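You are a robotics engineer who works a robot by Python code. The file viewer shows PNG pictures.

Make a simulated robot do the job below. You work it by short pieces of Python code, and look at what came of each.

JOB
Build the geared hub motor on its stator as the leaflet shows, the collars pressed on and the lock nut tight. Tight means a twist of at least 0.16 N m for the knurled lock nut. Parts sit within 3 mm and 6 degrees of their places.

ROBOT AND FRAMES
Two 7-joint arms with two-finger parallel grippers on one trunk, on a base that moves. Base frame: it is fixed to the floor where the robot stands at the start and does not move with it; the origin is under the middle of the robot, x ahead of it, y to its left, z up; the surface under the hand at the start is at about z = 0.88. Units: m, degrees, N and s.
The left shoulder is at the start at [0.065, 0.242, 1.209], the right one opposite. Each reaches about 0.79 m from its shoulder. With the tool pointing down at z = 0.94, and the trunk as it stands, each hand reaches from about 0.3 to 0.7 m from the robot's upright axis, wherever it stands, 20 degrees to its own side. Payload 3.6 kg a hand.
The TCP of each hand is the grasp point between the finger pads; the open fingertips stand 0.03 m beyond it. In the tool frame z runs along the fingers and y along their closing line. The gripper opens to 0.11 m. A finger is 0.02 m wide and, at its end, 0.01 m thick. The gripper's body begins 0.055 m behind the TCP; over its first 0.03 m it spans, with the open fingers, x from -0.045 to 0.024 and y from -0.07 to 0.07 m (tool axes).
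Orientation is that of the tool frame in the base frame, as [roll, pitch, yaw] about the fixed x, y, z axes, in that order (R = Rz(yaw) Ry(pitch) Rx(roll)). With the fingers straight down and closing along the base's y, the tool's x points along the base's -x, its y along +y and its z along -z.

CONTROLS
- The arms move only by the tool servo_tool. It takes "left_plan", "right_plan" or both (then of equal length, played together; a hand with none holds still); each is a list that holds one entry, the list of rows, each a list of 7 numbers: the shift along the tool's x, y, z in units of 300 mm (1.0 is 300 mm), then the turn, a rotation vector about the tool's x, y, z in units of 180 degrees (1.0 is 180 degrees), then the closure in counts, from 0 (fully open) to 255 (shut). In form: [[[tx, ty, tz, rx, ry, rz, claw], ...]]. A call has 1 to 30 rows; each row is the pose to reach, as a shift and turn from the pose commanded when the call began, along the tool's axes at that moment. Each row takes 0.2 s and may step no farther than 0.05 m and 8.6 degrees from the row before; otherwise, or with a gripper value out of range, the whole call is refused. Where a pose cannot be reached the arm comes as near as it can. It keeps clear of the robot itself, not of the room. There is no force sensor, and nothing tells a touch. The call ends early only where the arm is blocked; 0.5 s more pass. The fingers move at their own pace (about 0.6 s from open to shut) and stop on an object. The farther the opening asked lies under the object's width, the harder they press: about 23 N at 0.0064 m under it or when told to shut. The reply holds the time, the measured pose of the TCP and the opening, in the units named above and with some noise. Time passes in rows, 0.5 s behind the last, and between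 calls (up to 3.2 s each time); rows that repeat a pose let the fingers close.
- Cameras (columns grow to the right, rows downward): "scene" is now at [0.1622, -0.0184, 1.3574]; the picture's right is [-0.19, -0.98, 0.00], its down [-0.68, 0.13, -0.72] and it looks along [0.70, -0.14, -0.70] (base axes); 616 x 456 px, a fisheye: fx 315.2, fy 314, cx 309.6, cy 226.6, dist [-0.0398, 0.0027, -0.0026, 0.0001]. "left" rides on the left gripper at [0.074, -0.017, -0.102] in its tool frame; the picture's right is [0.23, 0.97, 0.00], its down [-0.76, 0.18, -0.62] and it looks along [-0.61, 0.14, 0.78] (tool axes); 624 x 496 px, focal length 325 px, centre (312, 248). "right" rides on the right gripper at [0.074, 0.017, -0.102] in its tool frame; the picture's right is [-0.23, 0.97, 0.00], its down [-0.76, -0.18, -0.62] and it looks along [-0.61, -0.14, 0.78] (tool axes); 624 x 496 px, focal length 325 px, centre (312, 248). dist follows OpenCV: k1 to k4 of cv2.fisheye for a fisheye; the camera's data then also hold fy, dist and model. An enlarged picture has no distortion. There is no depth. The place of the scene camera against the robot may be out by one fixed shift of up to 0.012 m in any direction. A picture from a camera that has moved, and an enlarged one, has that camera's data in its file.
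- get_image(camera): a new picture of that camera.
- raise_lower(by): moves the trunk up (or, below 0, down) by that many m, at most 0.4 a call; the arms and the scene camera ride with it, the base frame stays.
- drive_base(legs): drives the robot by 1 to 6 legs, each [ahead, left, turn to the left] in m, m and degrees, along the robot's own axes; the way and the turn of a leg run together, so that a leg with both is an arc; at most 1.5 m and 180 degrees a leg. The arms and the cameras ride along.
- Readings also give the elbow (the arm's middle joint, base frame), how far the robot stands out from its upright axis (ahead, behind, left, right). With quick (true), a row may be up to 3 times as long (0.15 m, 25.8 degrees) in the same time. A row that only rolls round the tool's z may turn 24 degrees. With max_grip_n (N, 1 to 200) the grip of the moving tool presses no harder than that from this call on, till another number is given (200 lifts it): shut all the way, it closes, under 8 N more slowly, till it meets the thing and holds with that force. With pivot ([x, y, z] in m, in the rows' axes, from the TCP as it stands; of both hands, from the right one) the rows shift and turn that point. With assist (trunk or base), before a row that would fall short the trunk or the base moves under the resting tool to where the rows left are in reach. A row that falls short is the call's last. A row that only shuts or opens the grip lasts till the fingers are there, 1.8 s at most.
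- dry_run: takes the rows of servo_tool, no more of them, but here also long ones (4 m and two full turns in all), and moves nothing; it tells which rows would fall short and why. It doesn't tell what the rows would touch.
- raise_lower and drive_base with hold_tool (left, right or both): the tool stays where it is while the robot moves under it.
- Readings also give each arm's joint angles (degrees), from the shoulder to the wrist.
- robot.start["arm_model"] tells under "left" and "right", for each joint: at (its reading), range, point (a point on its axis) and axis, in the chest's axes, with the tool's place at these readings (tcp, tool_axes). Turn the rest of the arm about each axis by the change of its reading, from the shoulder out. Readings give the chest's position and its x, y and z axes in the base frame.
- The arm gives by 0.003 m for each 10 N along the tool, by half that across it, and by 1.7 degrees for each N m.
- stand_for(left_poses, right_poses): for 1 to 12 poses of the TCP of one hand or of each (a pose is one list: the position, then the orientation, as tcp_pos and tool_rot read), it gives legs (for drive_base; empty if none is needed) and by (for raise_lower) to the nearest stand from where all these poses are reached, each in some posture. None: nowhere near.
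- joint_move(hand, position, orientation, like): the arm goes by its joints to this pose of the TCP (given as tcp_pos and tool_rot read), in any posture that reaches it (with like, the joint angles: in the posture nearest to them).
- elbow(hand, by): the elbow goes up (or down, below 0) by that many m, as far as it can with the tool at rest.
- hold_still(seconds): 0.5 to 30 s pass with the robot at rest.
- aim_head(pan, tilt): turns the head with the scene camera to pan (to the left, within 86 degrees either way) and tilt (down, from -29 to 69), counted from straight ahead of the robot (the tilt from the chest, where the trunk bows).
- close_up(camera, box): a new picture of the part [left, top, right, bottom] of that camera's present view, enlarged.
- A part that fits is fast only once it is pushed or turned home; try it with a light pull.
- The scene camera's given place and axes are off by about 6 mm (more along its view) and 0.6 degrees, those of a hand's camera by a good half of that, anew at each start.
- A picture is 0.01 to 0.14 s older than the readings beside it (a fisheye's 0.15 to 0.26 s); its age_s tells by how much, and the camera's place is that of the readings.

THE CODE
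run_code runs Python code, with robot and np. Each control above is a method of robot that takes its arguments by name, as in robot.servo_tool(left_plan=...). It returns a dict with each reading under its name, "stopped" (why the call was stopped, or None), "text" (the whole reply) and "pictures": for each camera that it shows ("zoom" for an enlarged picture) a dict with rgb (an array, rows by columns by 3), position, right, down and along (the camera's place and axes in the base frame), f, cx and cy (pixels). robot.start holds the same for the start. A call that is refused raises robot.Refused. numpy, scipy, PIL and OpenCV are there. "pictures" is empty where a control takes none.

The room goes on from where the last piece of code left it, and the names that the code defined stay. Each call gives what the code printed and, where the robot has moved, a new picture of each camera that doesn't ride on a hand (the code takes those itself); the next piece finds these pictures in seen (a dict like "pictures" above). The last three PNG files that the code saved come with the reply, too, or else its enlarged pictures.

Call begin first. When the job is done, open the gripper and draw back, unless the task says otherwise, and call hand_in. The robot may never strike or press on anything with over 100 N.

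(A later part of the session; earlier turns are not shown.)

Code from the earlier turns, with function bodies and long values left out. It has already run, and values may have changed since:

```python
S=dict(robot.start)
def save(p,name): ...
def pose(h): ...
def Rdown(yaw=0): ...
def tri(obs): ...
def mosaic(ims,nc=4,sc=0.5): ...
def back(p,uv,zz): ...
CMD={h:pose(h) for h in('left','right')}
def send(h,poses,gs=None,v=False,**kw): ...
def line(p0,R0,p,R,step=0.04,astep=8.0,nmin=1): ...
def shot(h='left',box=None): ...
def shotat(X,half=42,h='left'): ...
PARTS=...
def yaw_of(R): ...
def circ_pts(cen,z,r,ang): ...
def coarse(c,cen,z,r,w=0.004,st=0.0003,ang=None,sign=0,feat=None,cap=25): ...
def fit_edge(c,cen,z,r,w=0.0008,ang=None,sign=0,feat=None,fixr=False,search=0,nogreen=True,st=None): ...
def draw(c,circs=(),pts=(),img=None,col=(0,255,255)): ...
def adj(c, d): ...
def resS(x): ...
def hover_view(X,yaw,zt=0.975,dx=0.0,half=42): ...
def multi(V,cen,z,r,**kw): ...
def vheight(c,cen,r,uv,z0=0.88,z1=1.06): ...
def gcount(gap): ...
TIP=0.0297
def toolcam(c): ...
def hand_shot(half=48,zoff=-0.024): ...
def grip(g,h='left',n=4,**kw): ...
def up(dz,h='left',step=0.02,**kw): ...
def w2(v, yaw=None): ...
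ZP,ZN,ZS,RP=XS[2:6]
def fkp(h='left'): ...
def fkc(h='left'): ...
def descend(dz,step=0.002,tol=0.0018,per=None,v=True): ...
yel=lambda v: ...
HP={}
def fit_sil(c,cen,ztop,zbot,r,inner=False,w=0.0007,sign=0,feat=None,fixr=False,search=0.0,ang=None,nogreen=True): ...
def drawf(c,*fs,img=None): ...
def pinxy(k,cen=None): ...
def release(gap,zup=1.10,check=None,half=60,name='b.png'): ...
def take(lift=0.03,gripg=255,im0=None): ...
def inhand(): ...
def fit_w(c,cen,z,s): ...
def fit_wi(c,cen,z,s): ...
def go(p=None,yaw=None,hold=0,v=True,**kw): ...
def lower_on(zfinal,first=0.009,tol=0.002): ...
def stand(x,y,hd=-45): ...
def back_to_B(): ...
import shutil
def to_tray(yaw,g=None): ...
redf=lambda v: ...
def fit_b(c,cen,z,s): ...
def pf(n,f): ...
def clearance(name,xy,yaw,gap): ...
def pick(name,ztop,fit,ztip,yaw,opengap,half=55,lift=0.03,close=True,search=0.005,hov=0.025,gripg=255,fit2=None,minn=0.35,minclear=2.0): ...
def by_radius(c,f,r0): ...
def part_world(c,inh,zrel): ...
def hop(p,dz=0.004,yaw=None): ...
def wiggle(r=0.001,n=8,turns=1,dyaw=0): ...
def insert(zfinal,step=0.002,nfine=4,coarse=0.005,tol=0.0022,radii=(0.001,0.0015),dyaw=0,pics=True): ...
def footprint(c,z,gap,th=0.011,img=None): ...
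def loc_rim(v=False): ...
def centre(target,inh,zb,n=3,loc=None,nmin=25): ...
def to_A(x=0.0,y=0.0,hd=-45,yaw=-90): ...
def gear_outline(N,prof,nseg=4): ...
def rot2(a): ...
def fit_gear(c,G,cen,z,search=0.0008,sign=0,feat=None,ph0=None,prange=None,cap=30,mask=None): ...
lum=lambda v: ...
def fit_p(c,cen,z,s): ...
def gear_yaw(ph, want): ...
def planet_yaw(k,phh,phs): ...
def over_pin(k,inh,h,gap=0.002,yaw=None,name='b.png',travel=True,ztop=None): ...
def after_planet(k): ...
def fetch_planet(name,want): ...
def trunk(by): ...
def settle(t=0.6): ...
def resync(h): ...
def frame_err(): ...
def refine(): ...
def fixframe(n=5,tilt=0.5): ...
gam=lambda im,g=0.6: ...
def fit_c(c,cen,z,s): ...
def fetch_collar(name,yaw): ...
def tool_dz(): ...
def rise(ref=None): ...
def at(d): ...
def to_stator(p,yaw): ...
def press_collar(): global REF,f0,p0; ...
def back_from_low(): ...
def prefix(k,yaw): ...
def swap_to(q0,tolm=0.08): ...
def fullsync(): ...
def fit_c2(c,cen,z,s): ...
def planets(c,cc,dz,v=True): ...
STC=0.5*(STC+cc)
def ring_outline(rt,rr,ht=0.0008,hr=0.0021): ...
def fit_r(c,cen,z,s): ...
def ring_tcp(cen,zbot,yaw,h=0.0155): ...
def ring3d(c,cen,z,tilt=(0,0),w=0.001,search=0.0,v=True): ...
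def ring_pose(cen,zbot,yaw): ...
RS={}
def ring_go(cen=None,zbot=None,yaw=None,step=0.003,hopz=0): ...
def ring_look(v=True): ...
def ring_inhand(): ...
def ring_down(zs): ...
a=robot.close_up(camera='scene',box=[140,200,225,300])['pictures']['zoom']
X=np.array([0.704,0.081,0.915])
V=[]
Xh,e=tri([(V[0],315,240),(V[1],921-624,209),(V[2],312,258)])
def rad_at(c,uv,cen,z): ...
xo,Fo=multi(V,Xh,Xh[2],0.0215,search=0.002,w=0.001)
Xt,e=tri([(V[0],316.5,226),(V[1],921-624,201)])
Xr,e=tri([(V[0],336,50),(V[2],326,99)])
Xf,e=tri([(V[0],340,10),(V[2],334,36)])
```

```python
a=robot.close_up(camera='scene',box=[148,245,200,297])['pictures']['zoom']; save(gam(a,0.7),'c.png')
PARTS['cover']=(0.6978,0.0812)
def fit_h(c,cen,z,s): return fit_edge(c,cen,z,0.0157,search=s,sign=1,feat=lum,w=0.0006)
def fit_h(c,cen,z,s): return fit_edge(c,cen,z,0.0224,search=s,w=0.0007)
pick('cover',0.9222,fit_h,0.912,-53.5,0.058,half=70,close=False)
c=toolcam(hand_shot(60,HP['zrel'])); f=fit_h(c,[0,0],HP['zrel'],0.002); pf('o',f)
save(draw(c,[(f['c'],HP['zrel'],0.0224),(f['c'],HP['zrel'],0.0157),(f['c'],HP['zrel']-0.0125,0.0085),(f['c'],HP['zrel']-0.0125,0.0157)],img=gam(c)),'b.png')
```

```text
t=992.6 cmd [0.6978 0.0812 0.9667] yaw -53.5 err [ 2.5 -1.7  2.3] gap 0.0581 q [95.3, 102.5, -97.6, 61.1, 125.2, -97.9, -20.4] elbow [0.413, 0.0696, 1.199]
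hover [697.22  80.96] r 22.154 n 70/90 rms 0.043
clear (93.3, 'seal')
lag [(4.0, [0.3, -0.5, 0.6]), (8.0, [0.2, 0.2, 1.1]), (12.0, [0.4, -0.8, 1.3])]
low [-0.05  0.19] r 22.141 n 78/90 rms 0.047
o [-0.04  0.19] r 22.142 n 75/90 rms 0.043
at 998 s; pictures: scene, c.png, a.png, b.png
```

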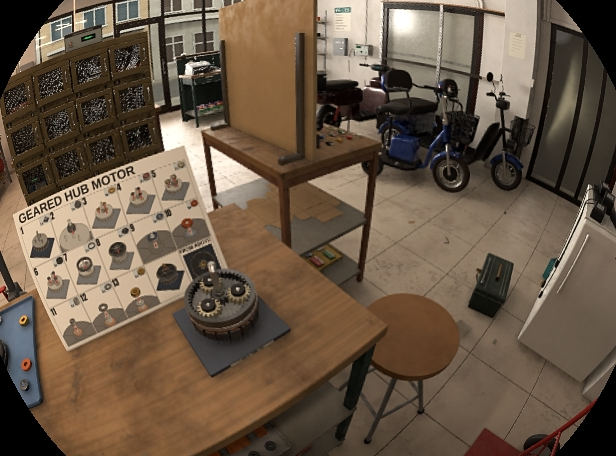

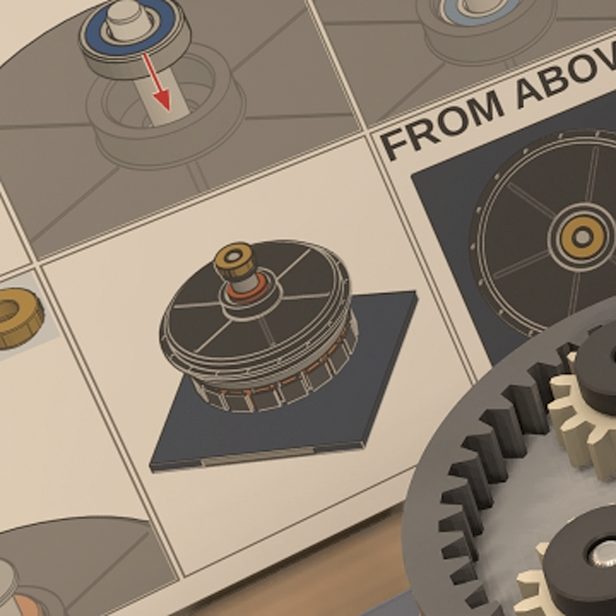

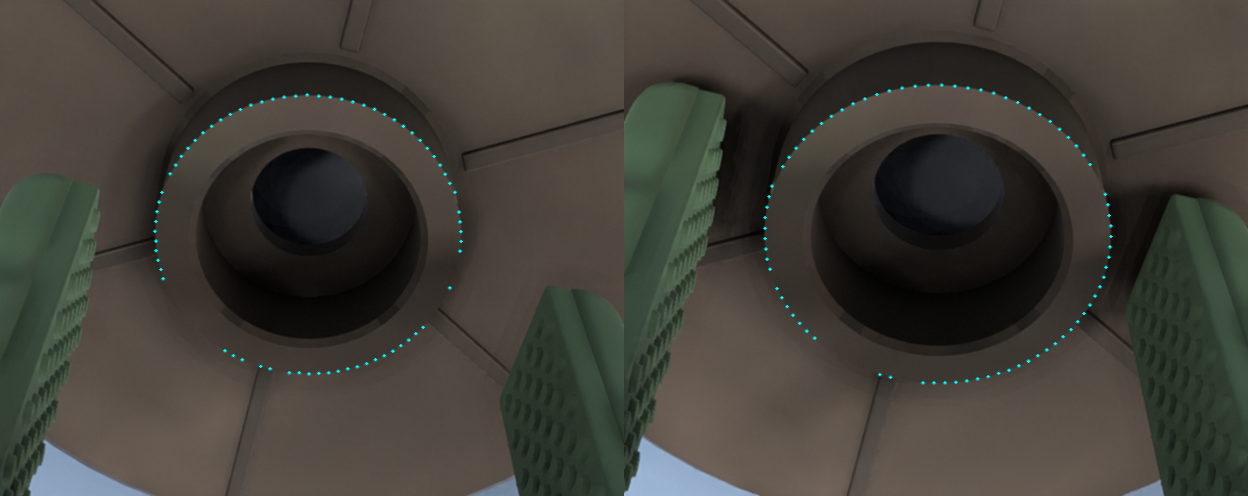

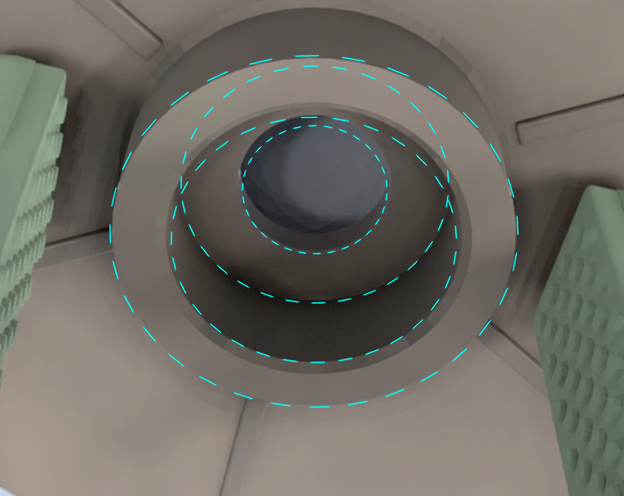

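```python
inh=take(0.04); PARTS.pop('cover')
c=toolcam(shot(box=[130,30,490,315])); zr=HP['zrel']
ff=fit_edge(c,inh,zr-0.0245,0.074,search=0.002,w=0.0015,sign=1,feat=lum,ang=np.radians(np.arange(0,360,2.))); pf('flange',ff); save(drawf(c,ff,img=gam(c)),'b.png')
c,f=inhand(); inh=f['c']
go([0.60,0.05,1.03],step=0.03,v=False); go([0.49,-0.05,1.10],-40,step=0.03,v=False); go([0.47,-0.38,1.125],-30,step=0.03,hold=1)
go(np.r_[STC-w2(inh),1.125],-30,hold=1,step=0.03)
c=hand_shot(60,zr); save(gam(c),'c.png')
```

```text
gap 0.0436
in hand [1.1  0.38] r 22.236 n 58/90 rms 0.029
in hand [1.1  0.37] r 22.237 n 58/90 rms 0.029
gap 0.0436
flange [0.42 0.09] r 74.096 n 90/180 rms 0.067
in hand [1.1  0.36] r 22.234 n 59/90 rms 0.030
t=1007.8 cmd [ 0.47  -0.38   1.125] yaw -30.0 err [ 1.7 -1.3  0.5] gap 0.0436 q [96.6, 61.7, -65.8, 123.0, 157.7, -141.7, 133.3] elbow [0.5262, -0.1165, 1.2134]
t=1010.3 cmd [ 0.5108 -0.5307  1.125 ] yaw -30.0 err [ 1.1 -1.8  1.2] gap 0.0436 q [99.9, 35.7, -73.2, 89.1, 144.5, -138.7, 121.7] elbow [0.5262, -0.255, 1.2244]
at 1010 s; pictures: scene, a.png, b.png, c.png
```

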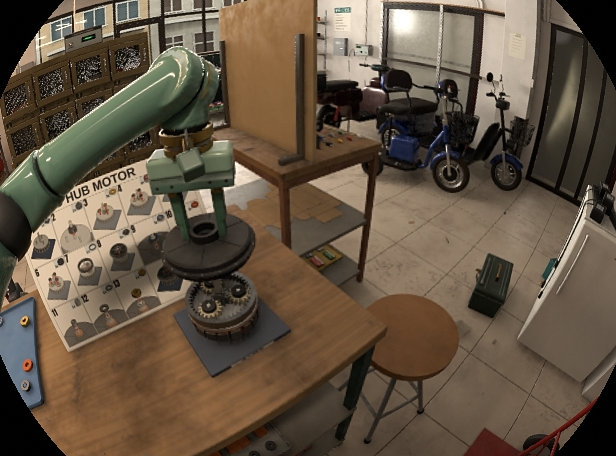

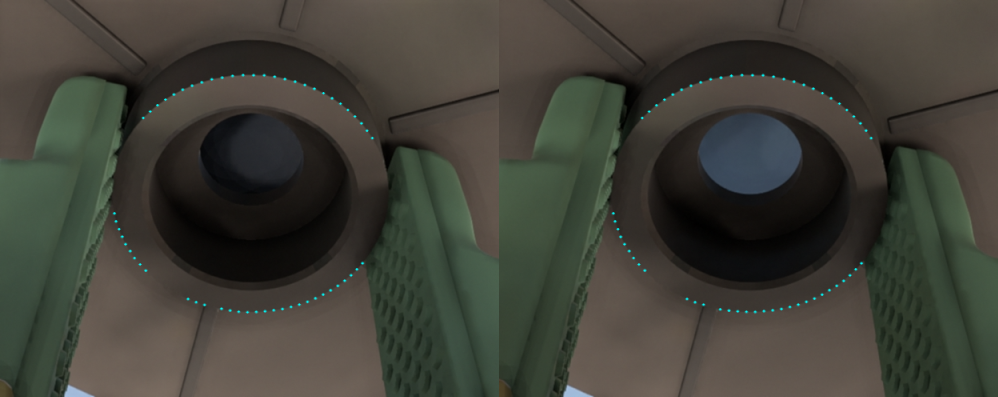

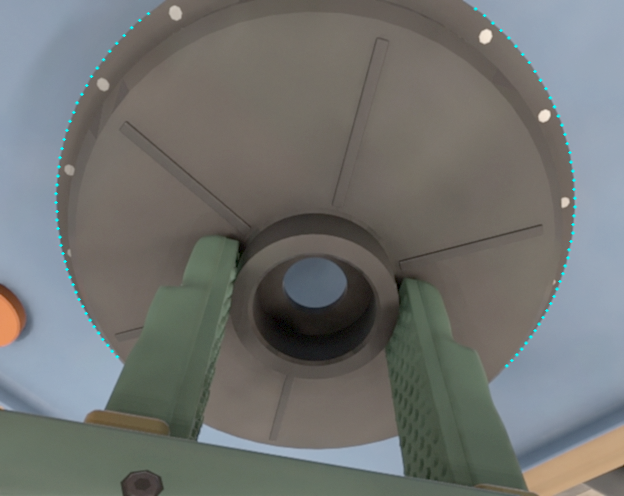

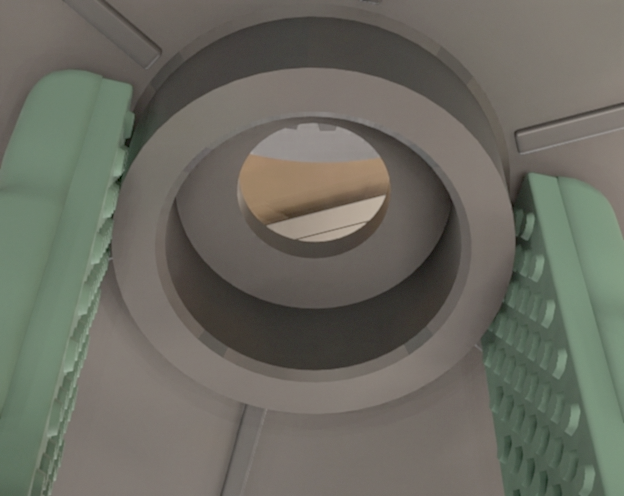

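```python
STC=np.array([0.5115,-0.5309]); inh=np.array([0.0009,0.0003])
go(np.r_[STC-w2(inh),1.082],hold=1,step=0.015)
assert descend(0.082-0.048,0.004,per=0.006,tol=0.0025)
def loc_top(c=None,r=0.0049,half=50):
    c=c or shotat([*STC,ZS-0.004],half); f=fit_edge(c,STC,ZS,r,search=0.003,w=0.0004); return c,f
c,f=loc_top(); pf('top',f); h=fit_h(c,STC,CMD['left'][0][2]+zr,0.003); pf('hub',h); print((h['c']-f['c'])*1000)
save(drawf(c,f,h,img=gam(c)),'a.png')
save(robot.close_up(camera='scene',box=[165,230,275,340])['pictures']['zoom'],'b.png')
```

```text
t=1012.4 cmd [ 0.5106 -0.5307  1.082 ] yaw -30.0 err [ 0.6 -1.5 -0.3] gap 0.0436 q [93.5, 36.5, -71.7, 91.7, 136.8, -134.5, 119.0] elbow [0.5243, -0.2528, 1.1942]
lag [(6.0, [-0.3, 1.4, -0.4]), (12.0, [0.9, 1.0, 0.1]), (18.0, [0.1, 0.6, -3.2]), (24.0, [1.0, 0.4, -2.4]), (30.0, [0.1, 0.8, -2.1]), (34.0, [0.5, 0.6, -2.6])]
top [ 511.69 -531.09] r 4.999 n 87/90 rms 0.037
hub [ 511.79 -530.93] r 22.283 n 53/90 rms 0.036
[0.0955 0.1603]
at 1020 s; pictures: scene, a.png, b.png
```

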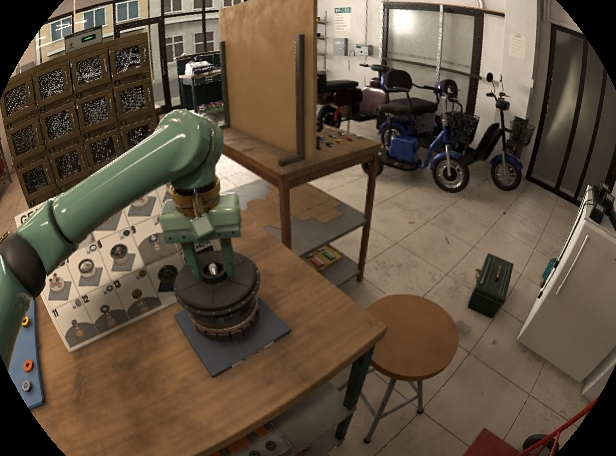

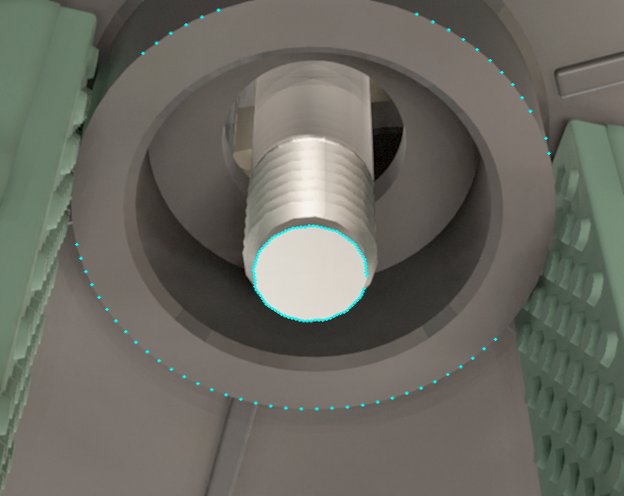

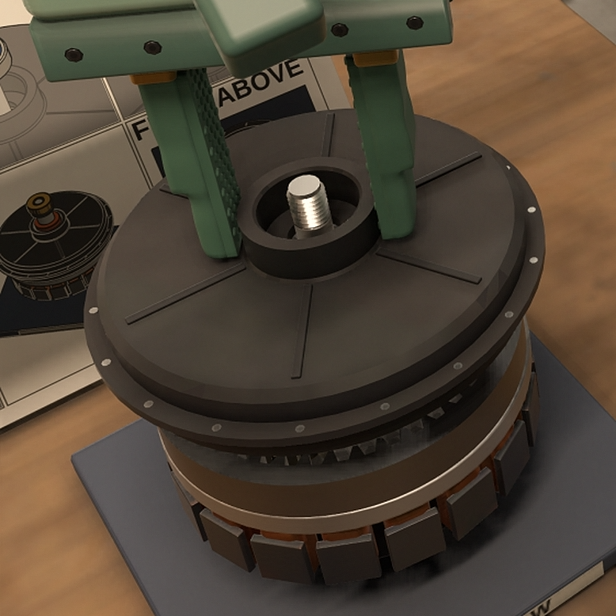

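```python
print(S['chest position'],frame_err())
go(np.r_[CMD['left'][0][:2],ZP+0.018+0.0575],hold=1,step=0.005)
c,f=loc_top(half=60); h=fit_h(c,STC,CMD['left'][0][2]+zr,0.003); pf('top',f); pf('hub',h); print((h['c']-f['c'])*1000)
f0=fkc(); p0=CMD['left'][0].copy()
for zb_ in(0.016,0.014,0.012,0.010,0.008,0.006,0.004,0.002):
    go(np.r_[p0[:2],ZP+zb_+0.0575],hold=1,step=0.003,v=False); l=(fkc()-f0)[2]+p0[2]-CMD['left'][0][2]; e=(pose('left')[0]-CMD['left'][0])*1000
    print(zb_,'lag',round(l*1000,1),'err',e.round(1),S['chest position'][2])
    if 0.5*(l*1000+e[2]-0.7)>2.0: break
c,f=inhand(); save(drawf(c,f,img=gam(c)),'a.png')
save(robot.close_up(camera='scene',box=[165,240,275,350])['pictures']['zoom'],'b.png')
```

```text
[0.036, -0.3373, 1.2097] (array([ 1.1508, -0.5574,  0.9157, -0.0193, -0.2421, -0.1362]), array([1.0256, 0.7579, 0.7577, 0.089 , 0.1171, 0.1831]), 29)
t=1022.1 cmd [ 0.5106 -0.5307  1.0291] yaw -30.0 err [ 0.9 -1.5  1. ] gap 0.0436 q [83.8, 36.4, -68.0, 92.9, 127.1, -131.4, 115.7] elbow [0.5208, -0.2473, 1.1545]
top [ 510.74 -530.48] r 4.956 n 88/90 rms 0.036
hub [ 511.8  -530.95] r 22.279 n 28/90 rms 0.052
[ 1.0553 -0.4647]
0.016 lag 0.4 err [ 0.2 -0.7  1.6] 1.2097
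0.014 lag -0.2 err [ 1.  -0.7  1.4] 1.2097
0.012 lag 0.0 err [0.6 0.7 1.4] 1.2097
0.01 lag -0.3 err [ 0.6 -0.1  1.4] 1.2097
0.008 lag -0.1 err [-2.   0.2  0.8] 1.2097
0.006 lag -0.5 err [ 1.1 -1.4  1. ] 1.2097
0.004 lag 0.6 err [ 1.1 -1.   1.6] 1.2097
0.002 lag 2.8 err [ 0.9 -0.9  3.6] 1.2097
in hand [1.11 0.38] r 22.199 n 47/90 rms 0.043
at 1031 s; pictures: scene, a.png, b.png
```

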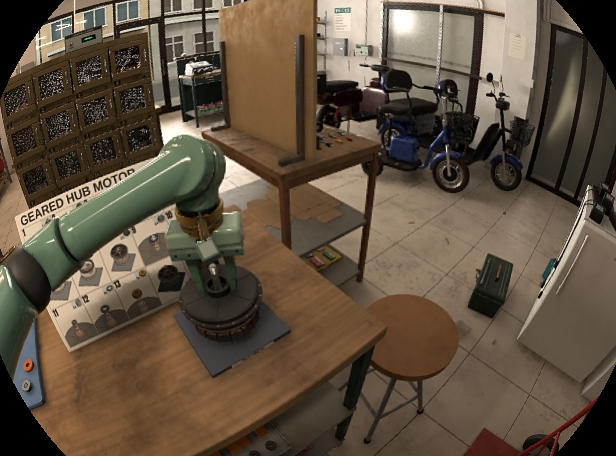

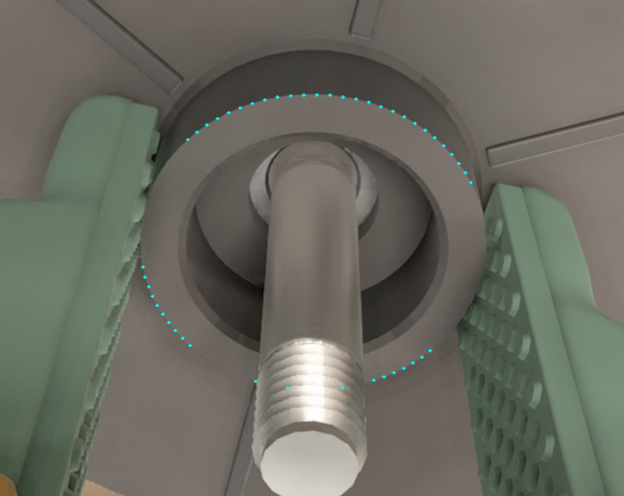

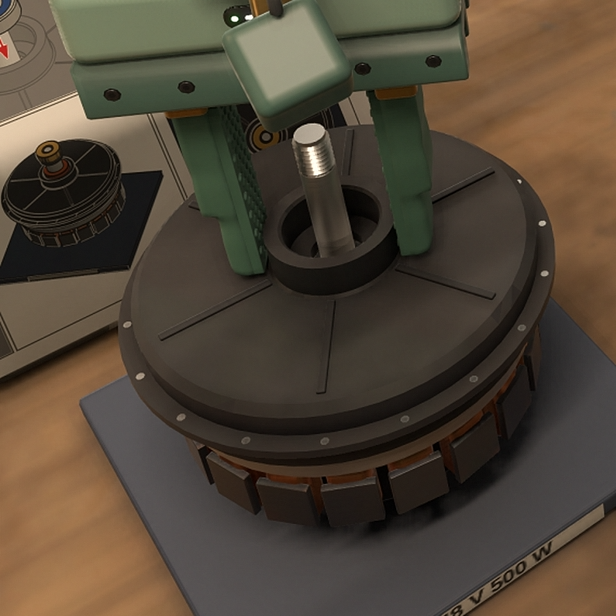

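```python
go(np.r_[p0[:2],ZP+0.004+0.0575],hold=1,v=False)
grip(gcount(0.056)); p=CMD['left'][0]; go(p+[0,0,0.03],step=0.015,v=False); go([p[0],p[1],1.10],v=False)
ZH=ZP+0.043
def look_hub(yaws,zt=1.09,off=-0.02,half=55):
    V=[]
    for yw in yaws:
        go(np.r_[STC+Rdown(yw)[:2,0]*off,zt],yw,hold=1,v=False); V.append(shotat([*STC,ZH+0.012],half))
    return V
V=look_hub((-30,-120,-210))
for c in V:
    t=fit_edge(c,STC,ZS,0.00495,search=0.003,w=0.0004); h=fit_edge(c,STC,ZH,0.0222,search=0.003,w=0.0007); pf('top',t); pf('hub',h); print('hub-shaft',((h['c']-t['c'])*1000).round(2)); c['im']=drawf(c,t,h,img=gam(c))
save(mosaic([c['im'] for c in V],3,0.66),'a.png')
```

```text
gap 0.0559
top [ 511.23 -531.16] r 4.969 n 77/90 rms 0.058
hub [ 511.27 -531.47] r 22.174 n 90/90 rms 0.031
hub-shaft [ 0.03 -0.31]
top [ 511.58 -531.79] r 4.982 n 70/90 rms 0.076
hub [ 510.96 -532.36] r 22.167 n 77/90 rms 0.036
hub-shaft [-0.62 -0.58]
top [ 511.53 -531.  ] r 5.093 n 72/90 rms 0.073
hub [ 510.47 -530.83] r 22.112 n 88/90 rms 0.033
hub-shaft [-1.06  0.17]
at 1043 s; pictures: scene, a.png
```

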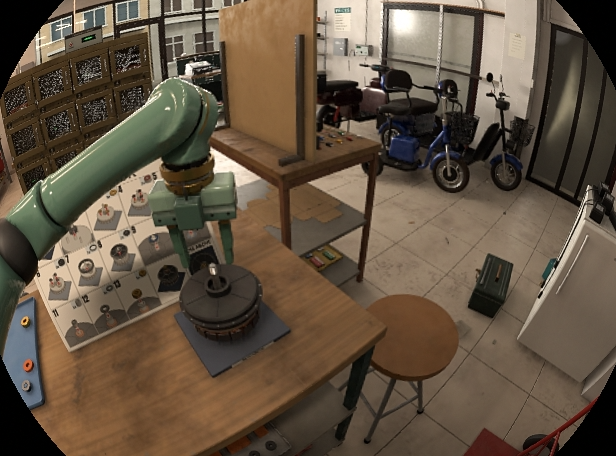

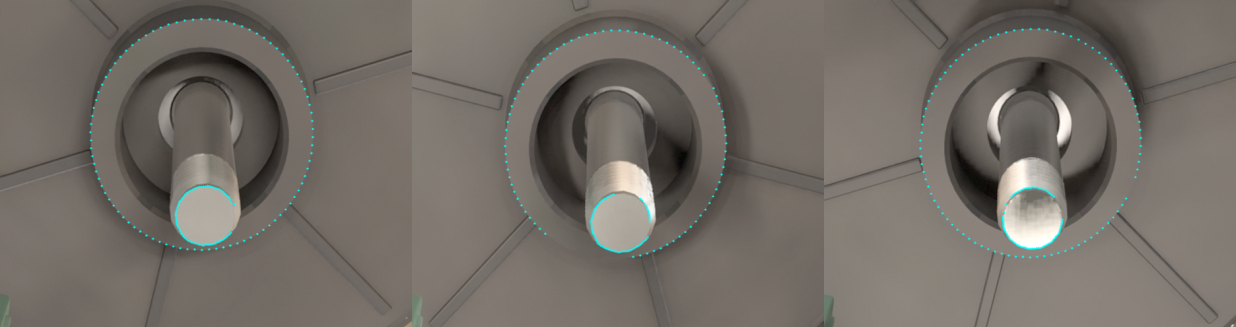

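```python
go([0.47,-0.40,1.12],-30,g=0); stand(0.025,-0.01)
go([0.62,-0.04,1.12]); trunk(-0.1); print(S['left_joint angles'])
for d in([0.68,-0.02,1.01],[0.74,0.0,1.0],[0.79,0.03,0.99],[0.82,0.05,0.97]): go(d,-5,hold=1)
p=fixframe(4); go(p,v=False)
X=np.array([0.845,0.055,0.894]); V=[]
for p,yw in(([0.83,0.055,0.955],0),([0.835,0.045,0.955],-150)):
    go(p,yw,g=0,hold=1); V.append(shotat(X,50))
save(mosaic(V,2,1),'a.png')
```

```text
t=1048.8 cmd [ 0.47 -0.4   1.12] yaw -30.0 err [ 0.1 -1.2  1.8] gap 0.11 q [131.6, 58.4, -110.3, 120.3, 144.7, -109.0, 108.6] elbow [0.5118, -0.1142, 1.3062]
base [  0.0259  -0.0089 -45.    ] tcp [ 0.4924 -0.1062  1.12  ] -30.1
t=1053.8 cmd [ 0.62 -0.04  1.12] yaw -30.1 err [-0.7 -0.1  2.1] gap 0.11 q [129.2, 69.6, -110.3, 102.6, 143.8, -120.3, 87.6] elbow [0.5267, 0.2288, 1.2693]
trunk [0.0833, -0.068, 1.1096] [] None
tilt 0.1769300261168056 [ 0.6196 -0.0398  1.0212]
[121.8, 76.0, -91.5, 110.4, 147.9, -131.2, 98.1]
t=1058.3 cmd [ 0.68 -0.02  1.01] yaw -5.0 err [ 1.8 -0.7  0.8] gap 0.11 q [120.6, 75.7, -93.3, 98.0, 142.6, -129.2, 109.1] elbow [0.5461, 0.2299, 1.1354]
t=1059.8 cmd [0.74 0.   1.  ] yaw -5.0 err [ 1.1 -0.6  2. ] gap 0.11 q [116.4, 72.9, -91.3, 82.5, 137.7, -127.5, 95.1] elbow [0.5534, 0.2118, 1.1327]
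t=1061.4 cmd [0.79 0.03 0.99] yaw -5.0 err [0.8 0.8 2. ] gap 0.11 q [112.8, 70.0, -88.9, 67.0, 133.2, -125.7, 81.1] elbow [0.5577, 0.1983, 1.1294]
t=1062.9 cmd [0.82 0.05 0.97] yaw -5.0 err [2.  0.8 1.7] gap 0.11 q [109.1, 67.2, -87.2, 55.7, 129.0, -121.7, 70.1] elbow [0.5678, 0.178, 1.1212]
fix z 0.72 tilt [ 0.07 -0.01 -0.  ] fk [ 0.08 -0.01 -0.  ]
t=1064.6 cmd [0.83  0.055 0.955] yaw 0.0 err [ 0.1 -0.9  0.6] gap 0.11 q [107.2, 65.8, -87.2, 51.4, 127.2, -118.5, 70.5] elbow [0.5686, 0.174, 1.1172]
t=1069.5 cmd [0.835 0.045 0.955] yaw -150.0 err [0.7 0.1 1.1] gap 0.11 q [97.0, 62.4, -66.9, 48.5, 120.5, -126.5, -76.3] elbow [0.5738, 0.1596, 1.0986]
at 1070 s; pictures: scene, a.png
```

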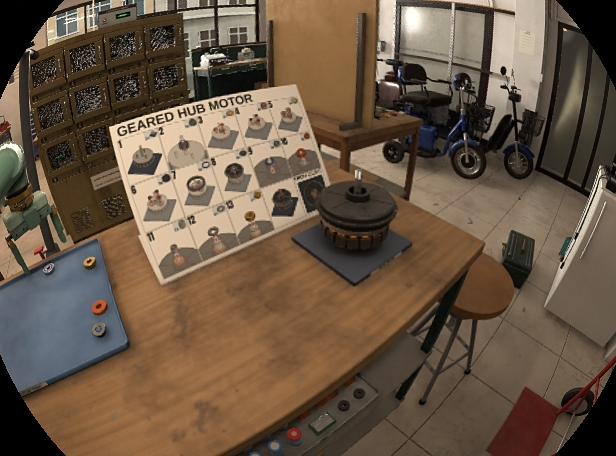

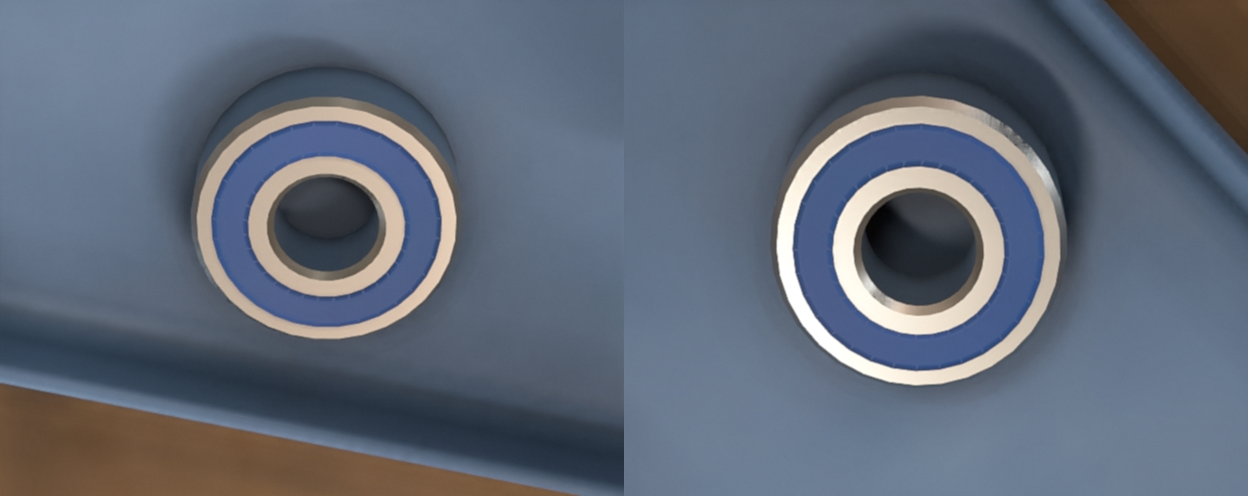

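```python
Xh,e=tri([(V[0],326,225),(V[1],919-624,249)]); print(Xh,np.array(e)*1000)
x,F=multi(V,Xh,Xh[2],0.0135,search=0.0015,sign=1,feat=yel,w=0.0007)
x2,F2=multi(V,Xh,Xh[2],0.0093,search=0.001,sign=-1,w=0.0007,feat=yel)
print('OD',[rad_at(V[1],uv,F[1]['c'],x[2]-0.001) for uv in[(771-624,243),(1067-624,245)]],'bore',[rad_at(V[1],uv,F[1]['c'],x[2]-0.001) for uv in[(863-624,245),(975-624,245)]])
print([vheight(c,f['c'],0.016,uv) for c,f,uv in[(V[0],F[0],(326,67)),(V[0],F[0],(326,97))]])
```

```text
[0.8429 0.0561 0.8919] [0.2629 0.2629]
multi [0.8429 0.056  0.8928 0.0135] rms 0.191 [(90, np.float64(13.54)), (90, np.float64(13.53))]
multi [0.8428 0.0561 0.8929 0.0092] rms 0.179 [(90, np.float64(9.27)), (90, np.float64(9.3))]
OD [np.float64(0.01593557564574031), np.float64(0.0160334377968345)] bore [np.float64(0.006034639151895446), np.float64(0.0061553802859878135)]
[np.float64(0.8827204596536534), np.float64(0.8910974926008853)]
at 1070 s; pictures: none, as the robot has not moved
```

```python
PARTS['bluebrg']=(0.8429,0.056)
def fit_bb(c,cen,z,s): return fit_edge(c,cen,z,0.01353,search=s,sign=1,feat=yel,w=0.0006)
pick('bluebrg',0.8929,fit_bb,0.8872,0,0.044,half=52)
c,f=inhand(); inh,zr=by_radius(c,f,0.01353); print(inh*1000,zr,HP['zrel']); inh=0.6*inh+0.4*f['c']; HP['zrel']=0.6*zr+0.4*HP['zrel']; PARTS.pop('bluebrg')
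go([0.84,0.055,1.0],v=False); go([0.72,0.0,1.01],-20,v=False); go([0.58,-0.06,1.02],-40,hold=1); trunk(0.1); print(S['left_joint angles'])
go([0.49,-0.11,1.12],-60,hold=1); stand(0,-0.30)
```

```text
t=1074.9 cmd [0.8429 0.056  0.9419] yaw 0.0 err [ 0.6 -0.9  0.7] gap 0.0435 q [102.9, 62.2, -83.4, 43.6, 123.9, -116.3, 64.9] elbow [0.5733, 0.1576, 1.1122]
hover [843.36  56.07] r 13.523 n 90/90 rms 0.034
clear (19.1, 'rim')
lag [(4.0, [0.4, -0.5, 0.5]), (8.0, [-0.4, -0.6, 0.2]), (12.0, [-0.3, -0.2, -0.1])]
low [-0.38 -0.69] r 13.509 n 90/90 rms 0.032
gap 0.0309
in hand [-0.36  0.23] r 13.504 n 90/90 rms 0.038
in hand [-0.37  0.22] r 13.507 n 90/90 rms 0.036
gap 0.0309
in hand [-0.37  0.23] r 13.508 n 90/90 rms 0.038
[-0.2418  0.2528] -0.024214494758958427 -0.02399999999999991
t=1088.8 cmd [ 0.58 -0.06  1.02] yaw -40.0 err [ 0.6 -0.7  1. ] gap 0.0309 q [118.4, 73.9, -87.5, 117.3, 148.9, -129.8, 96.6] elbow [0.5509, 0.2214, 1.1372]
trunk [0.0586, -0.0429, 1.2105] [] None
tilt 0.1523800179551198 [ 0.5808 -0.0613  1.1207]
[112.4, 68.8, -89.1, 109.3, 146.3, -128.2, 92.4]
t=1093.1 cmd [ 0.49 -0.11  1.12] yaw -60.0 err [ 1.   2.6 -0.2] gap 0.0309 q [112.2, 59.6, -87.1, 120.7, 147.6, -123.9, 90.8] elbow [0.5458, 0.1714, 1.2571]
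base [  0.0025  -0.2995 -45.    ] tcp [ 0.4642 -0.3964  1.12  ] -59.84
at 1097 s; pictures: scene, a.png
```

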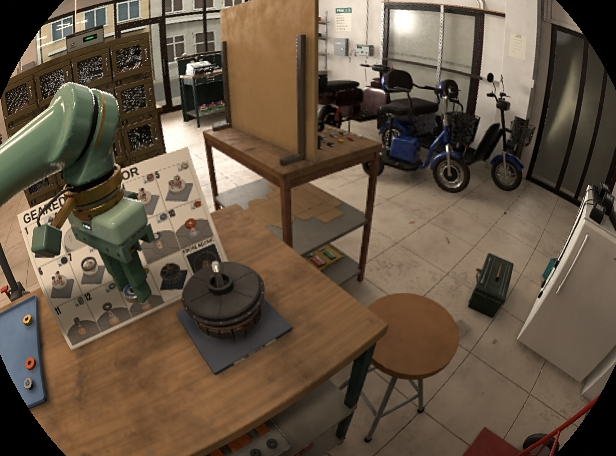

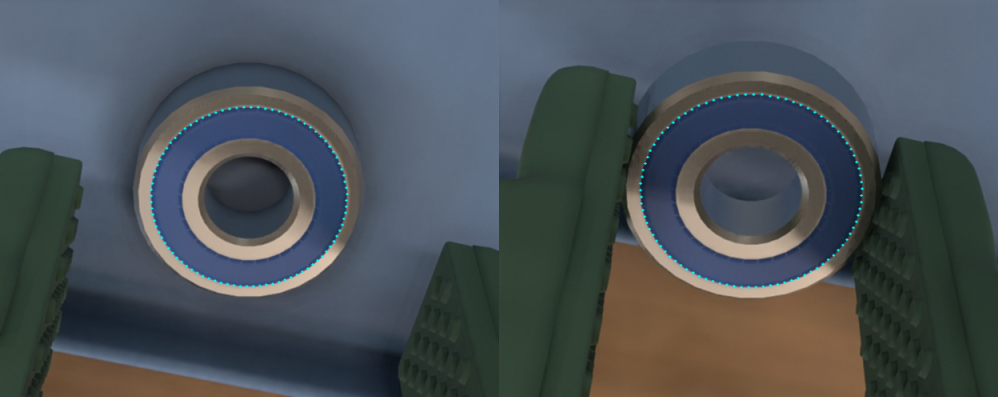

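```python
ZF=ZH-0.0245; RFL=0.0741; DSH=np.zeros(2)
def loc_flange():
    c=shotat([*STC,ZF],half=125)
    f=fit_edge(c,STC-DSH,ZF,RFL,w=0.001,sign=1,feat=lum,search=0.004,ang=np.radians(np.arange(0,360,2.)))
    cc,z=by_radius(c,f,RFL); cc=0.5*(cc+f['c']); return c,f,cc+DSH,0.5*(z-ZF)
def over_shaft(inh,h,yaw=-60,gap=0.002,meas=True):
    global DSH,STC
    zb=HP['zrel']-h; z=ZS+gap-zb
    if meas:
        p=np.r_[STC+w2([0.030,0],yaw),z+0.002]; go(np.r_[p[:2],1.12],yaw,v=False)
        for dz_ in(0.02,0.01,0): go(p+[0,0,dz_],hold=1,v=False,step=0.02)
        fixframe(3); D=[];T=[]
        for i in range(2):
            hop(p); c,t=loc_top(half=42); DSH=np.zeros(2); c2,f,cc,dz=loc_flange(); D.append(t['c']-cc); T.append(t['c'])
            print('top',(t['c']*1000).round(2),round(t['r']*1000,2),t['n'],'flange',(cc*1000).round(2),round(dz*1000,2),f['n'])
        DSH=np.mean(D,0); STC=np.mean(T,0); print('DSH',DSH*1000); save(mosaic([drawf(c,t),drawf(c2,f)],2,0.8),'c.png')
    go(np.r_[STC-w2(inh,yaw),z+0.003],yaw,hold=1,v=False,step=0.02); go(np.r_[STC-w2(inh,yaw),z],hold=1,v=False)
    c,f,cc,dz=centre(lambda cc:cc,inh,zb,loc=loc_flange); save(drawf(c,f),'b.png'); return zb
zb=over_shaft(inh,0.010)
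```

```text
fix z -0.07 tilt [ 0.24 -0.21  0.3 ] fk [ 0.07 -0.26  0.4 ]
top [ 511.29 -531.34] 4.98 79 flange [ 510.79 -531.62] 0.13 87
top [ 510.97 -532.21] 4.99 78 flange [ 510.46 -532.53] -0.0 85
DSH [0.5011 0.3037]
   off(tool) [0.7 0. ] dz -0.04 n 117
   off(tool) [-0.58 -0.3 ] dz -0.05 n 111
   off(tool) [-0.54 -0.38] dz 0.11 n 113
at 1113 s; pictures: scene, c.png, b.png
```

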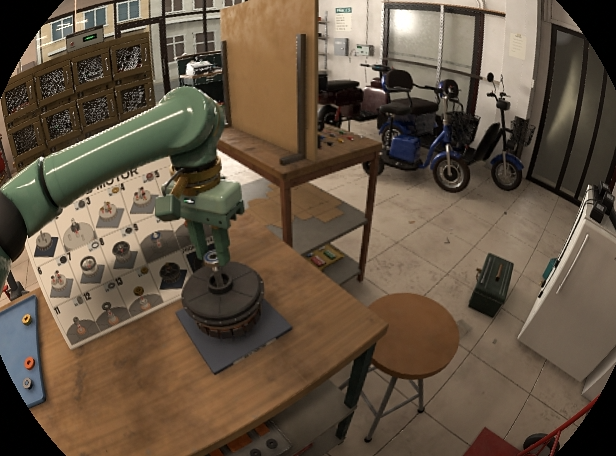

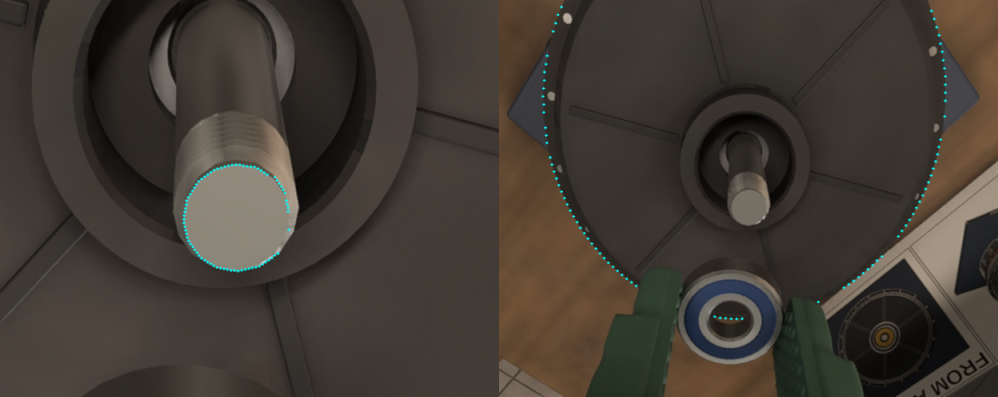

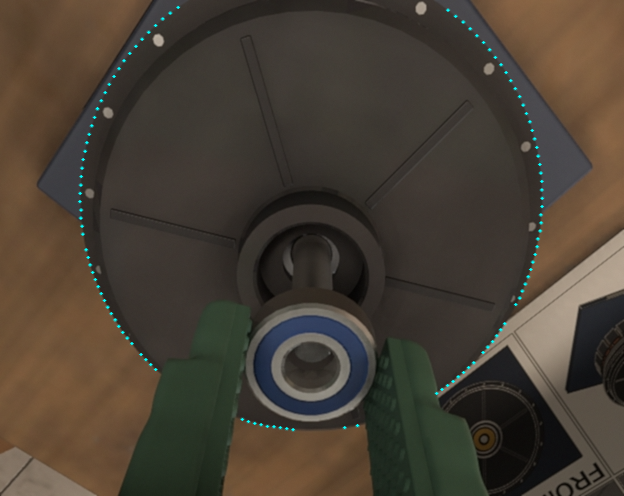

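```python
ok=insert(ZH+0.002-zb); shutil.copy('a.png','c.png')
if ok: ok=insert(ZH+0.0003+TIP,step=0.002,nfine=2,coarse=0.002)
c,f=inhand()
save(robot.close_up(camera='scene',box=[185,245,255,315])['pictures']['zoom'],'b.png')
```

```text
insert True [(2.0, 0.3), (4.0, 0.4), (6.0, -1.2), (8.0, -0.5), (13.0, 0.1), (18.0, 0.2), (23.0, 0.2), (28.0, -0.6), (33.0, 0.4), (38.0, -0.1), (40.8, 0.3)]
insert True [(2.0, -1.0), (4.0, -0.2), (6.0, 1.9), (6.1, 2.0)]
in hand [-0.26  0.28] r 13.506 n 75/90 rms 0.033
at 1131 s; pictures: scene, c.png, a.png, b.png
```

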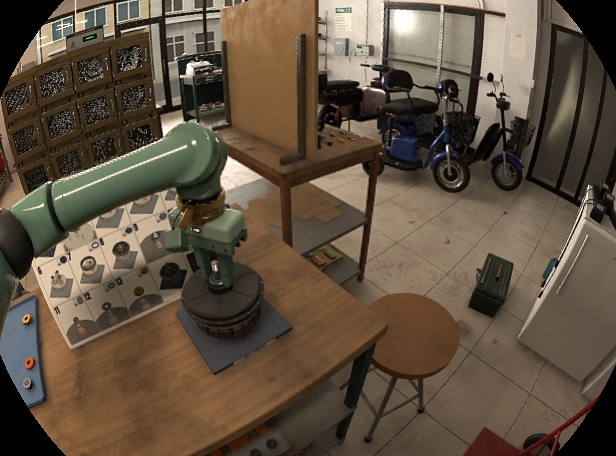

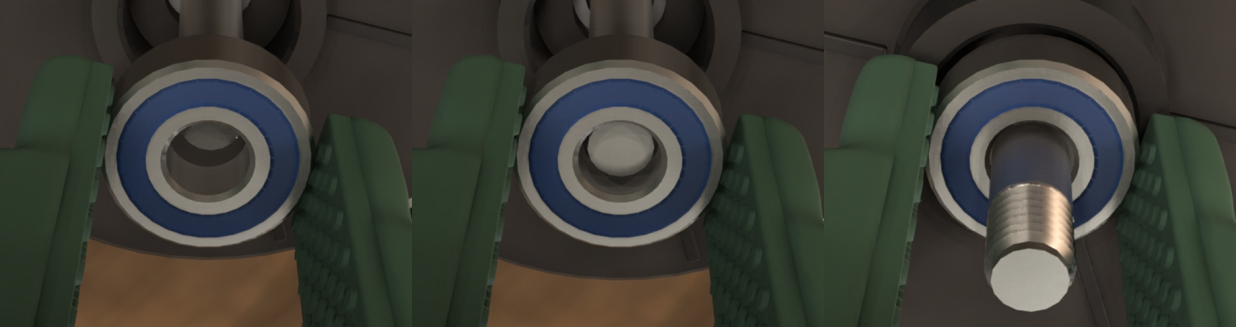

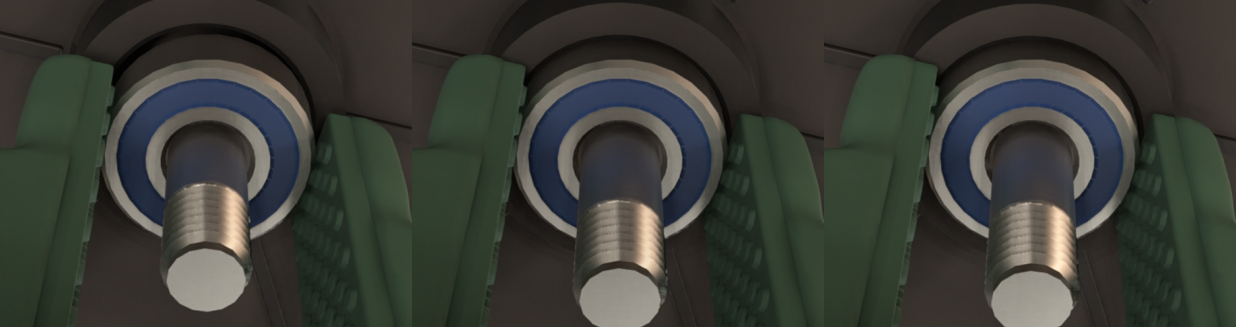

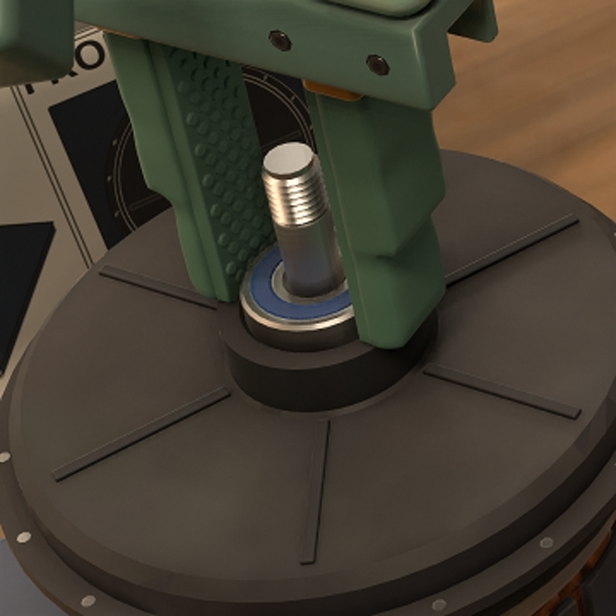

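```python
up(0.002,hold=1,v=False); grip(gcount(0.040)); settle(1.0)
a=hand_shot(52,-0.03); save(a,'a.png')
save(robot.close_up(camera='scene',box=[185,245,255,315])['pictures']['zoom'],'b.png')
f=fit_bb(a,STC,ZH-0.003,0.003); pf('b',f); cc_,z_=by_radius(a,f,0.01353); print(cc_,z_-ZP)
```

```text
gap 0.0398
b [ 512.06 -531.79] r 13.552 n 74/90 rms 0.030
[ 0.512  -0.5317] 0.04022791577674867
at 1134 s; pictures: scene, a.png, b.png
```

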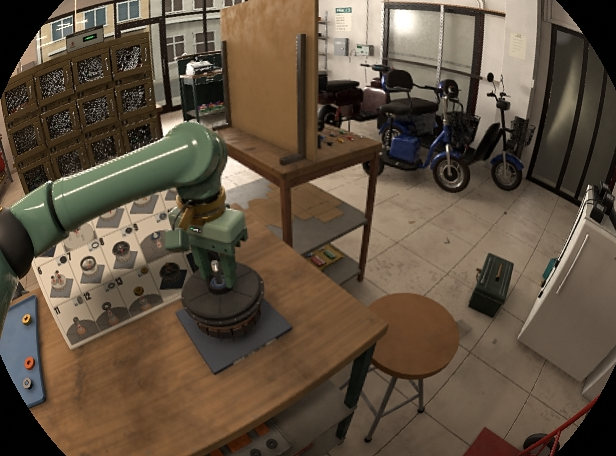

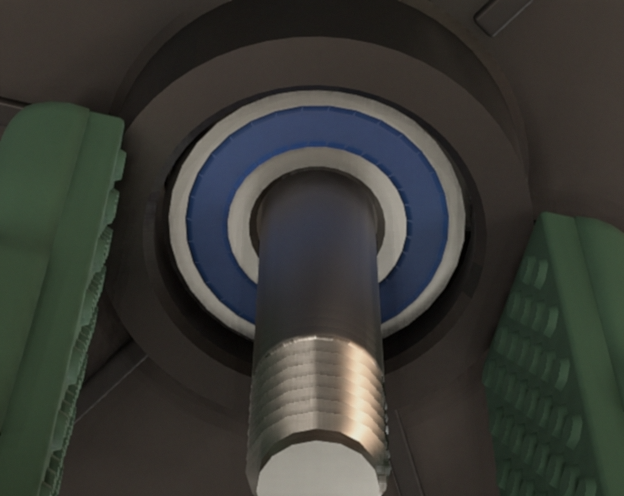

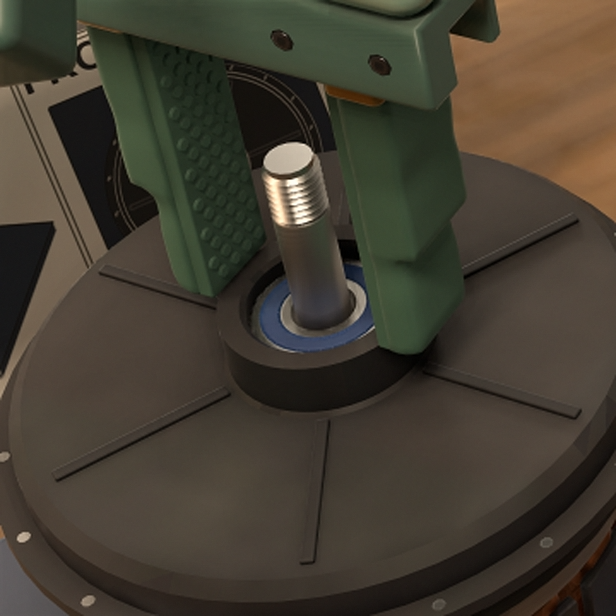

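```python
p=CMD['left'][0]; go(p+[0,0,0.03],step=0.015,v=False); to_tray(-60,g=0)
V=[];V2=[];V3=[]
for yw in(0,-170):
    X=np.array([0.646,-0.058,0.892]); go(np.r_[X[:2],0.96]+Rdown(yw)[:,0]*0.01,yw,hold=1); V.append(shotat(X,48))
    X=np.array([0.589,-0.050,0.894]); go(np.r_[X[:2],0.96]+Rdown(yw)[:,0]*0.02,yw,hold=1); V2.append(shotat(X,48))
save(mosaic(V,2,1),'a.png'); save(mosaic(V2,2,1),'b.png')
```

```text
t=1142.5 cmd [ 0.636 -0.058  0.96 ] yaw 0.0 err [0.2 0.8 1.4] gap 0.1099 q [106.2, 107.3, -105.0, 98.0, 117.6, -100.8, 67.4] elbow [0.3902, 0.0858, 1.1855]
t=1144.2 cmd [ 0.569 -0.05   0.96 ] yaw 0.0 err [-0.7  1.3  0.6] gap 0.1099 q [103.6, 118.7, -102.4, 114.1, 116.2, -102.1, 72.8] elbow [0.3315, 0.1183, 1.1783]
t=1150.2 cmd [ 0.6558 -0.0563  0.96  ] yaw -170.0 err [-0.3  0.3  0.9] gap 0.1099 q [132.1, 107.4, -122.3, 92.5, 116.7, -111.6, -100.7] elbow [0.399, 0.0751, 1.1497]
t=1151.6 cmd [ 0.6087 -0.0465  0.96  ] yaw -170.0 err [0.4 0.3 2.1] gap 0.1099 q [129.6, 116.6, -116.8, 104.2, 116.5, -117.4, -95.2] elbow [0.3566, 0.0938, 1.1288]
at 1152 s; pictures: scene, a.png, b.png
```

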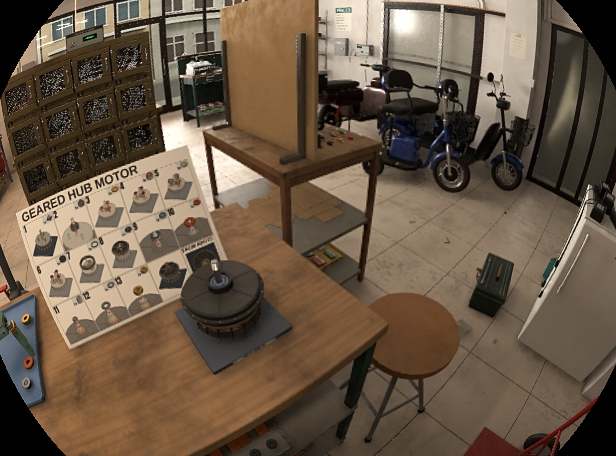

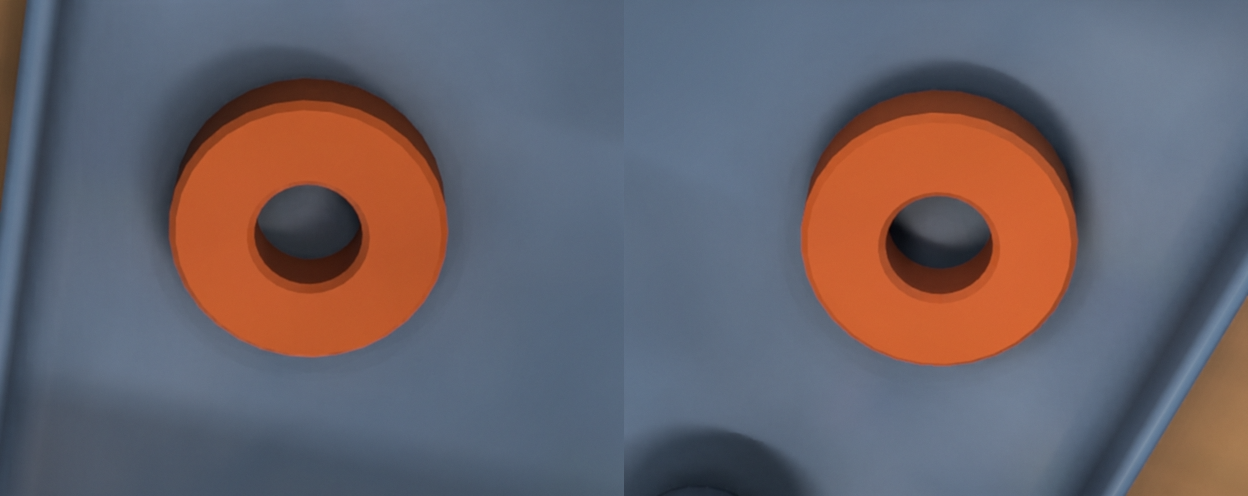

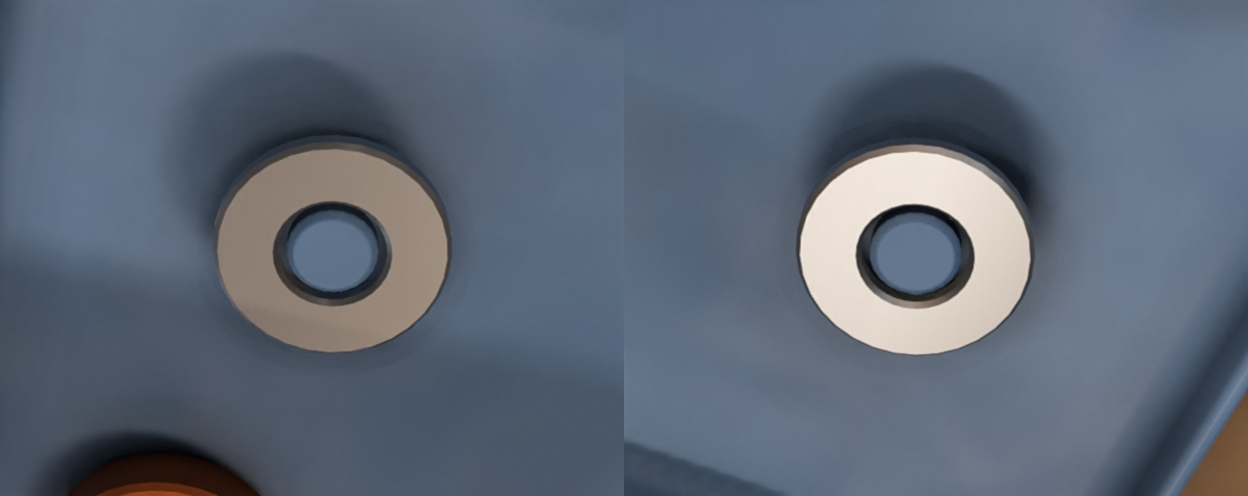

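```python
Xh,e=tri([(V[0],308.5,236),(V[1],939-624,247)]); print('seal',Xh,np.array(e)*1000)
x,F=multi(V,Xh,Xh[2]-0.0007,0.016,search=0.0015,sign=-1,feat=yel,w=0.0007)
print([vheight(c,f['c'],f['r'],uv) for c,f,uv in[(V[0],F[0],(308,79)),(V[0],F[0],(308,101)),(V[1],F[1],(939-624,89)),(V[1],F[1],(939-624,113))]],'bore',rad_at(V[0],(254,232),F[0]['c'],x[2]),rad_at(V[0],(362,232),F[0]['c'],x[2]))
XSE=x
Xh,e=tri([(V2[0],332.5,253.5),(V2[1],915-624,256)]); print('washer',Xh,np.array(e)*1000)
x,F=multi(V2,Xh,Xh[2],0.0135,search=0.0015,sign=-1,feat=lum,w=0.0005); XWA=x
x,F=multi(V2,Xh,Xh[2],0.0069,search=0.0015,sign=1,feat=lum,w=0.0004)
```

```text
seal [ 0.6455 -0.0585  0.8906] [0.1369 0.1369]
multi [ 0.6455 -0.0586  0.8902  0.016 ] rms 0.074 [(90, np.float64(16.04)), (90, np.float64(15.96))]
[np.float64(0.883940605706202), np.float64(0.8902458891306347), np.float64(0.883311346449832), np.float64(0.890142024499429)] bore 0.006201655270634555 0.006246407594641589
washer [ 0.5882 -0.0477  0.896 ] [0.2234 0.2234]
multi [ 0.5882 -0.0477  0.8962  0.0133] rms 0.133 [(90, np.float64(13.34)), (90, np.float64(13.35))]
multi [ 0.5882 -0.0477  0.8962  0.0069] rms 0.132 [(87, np.float64(6.92)), (90, np.float64(6.89))]
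at 1152 s; pictures: none, as the robot has not moved
```

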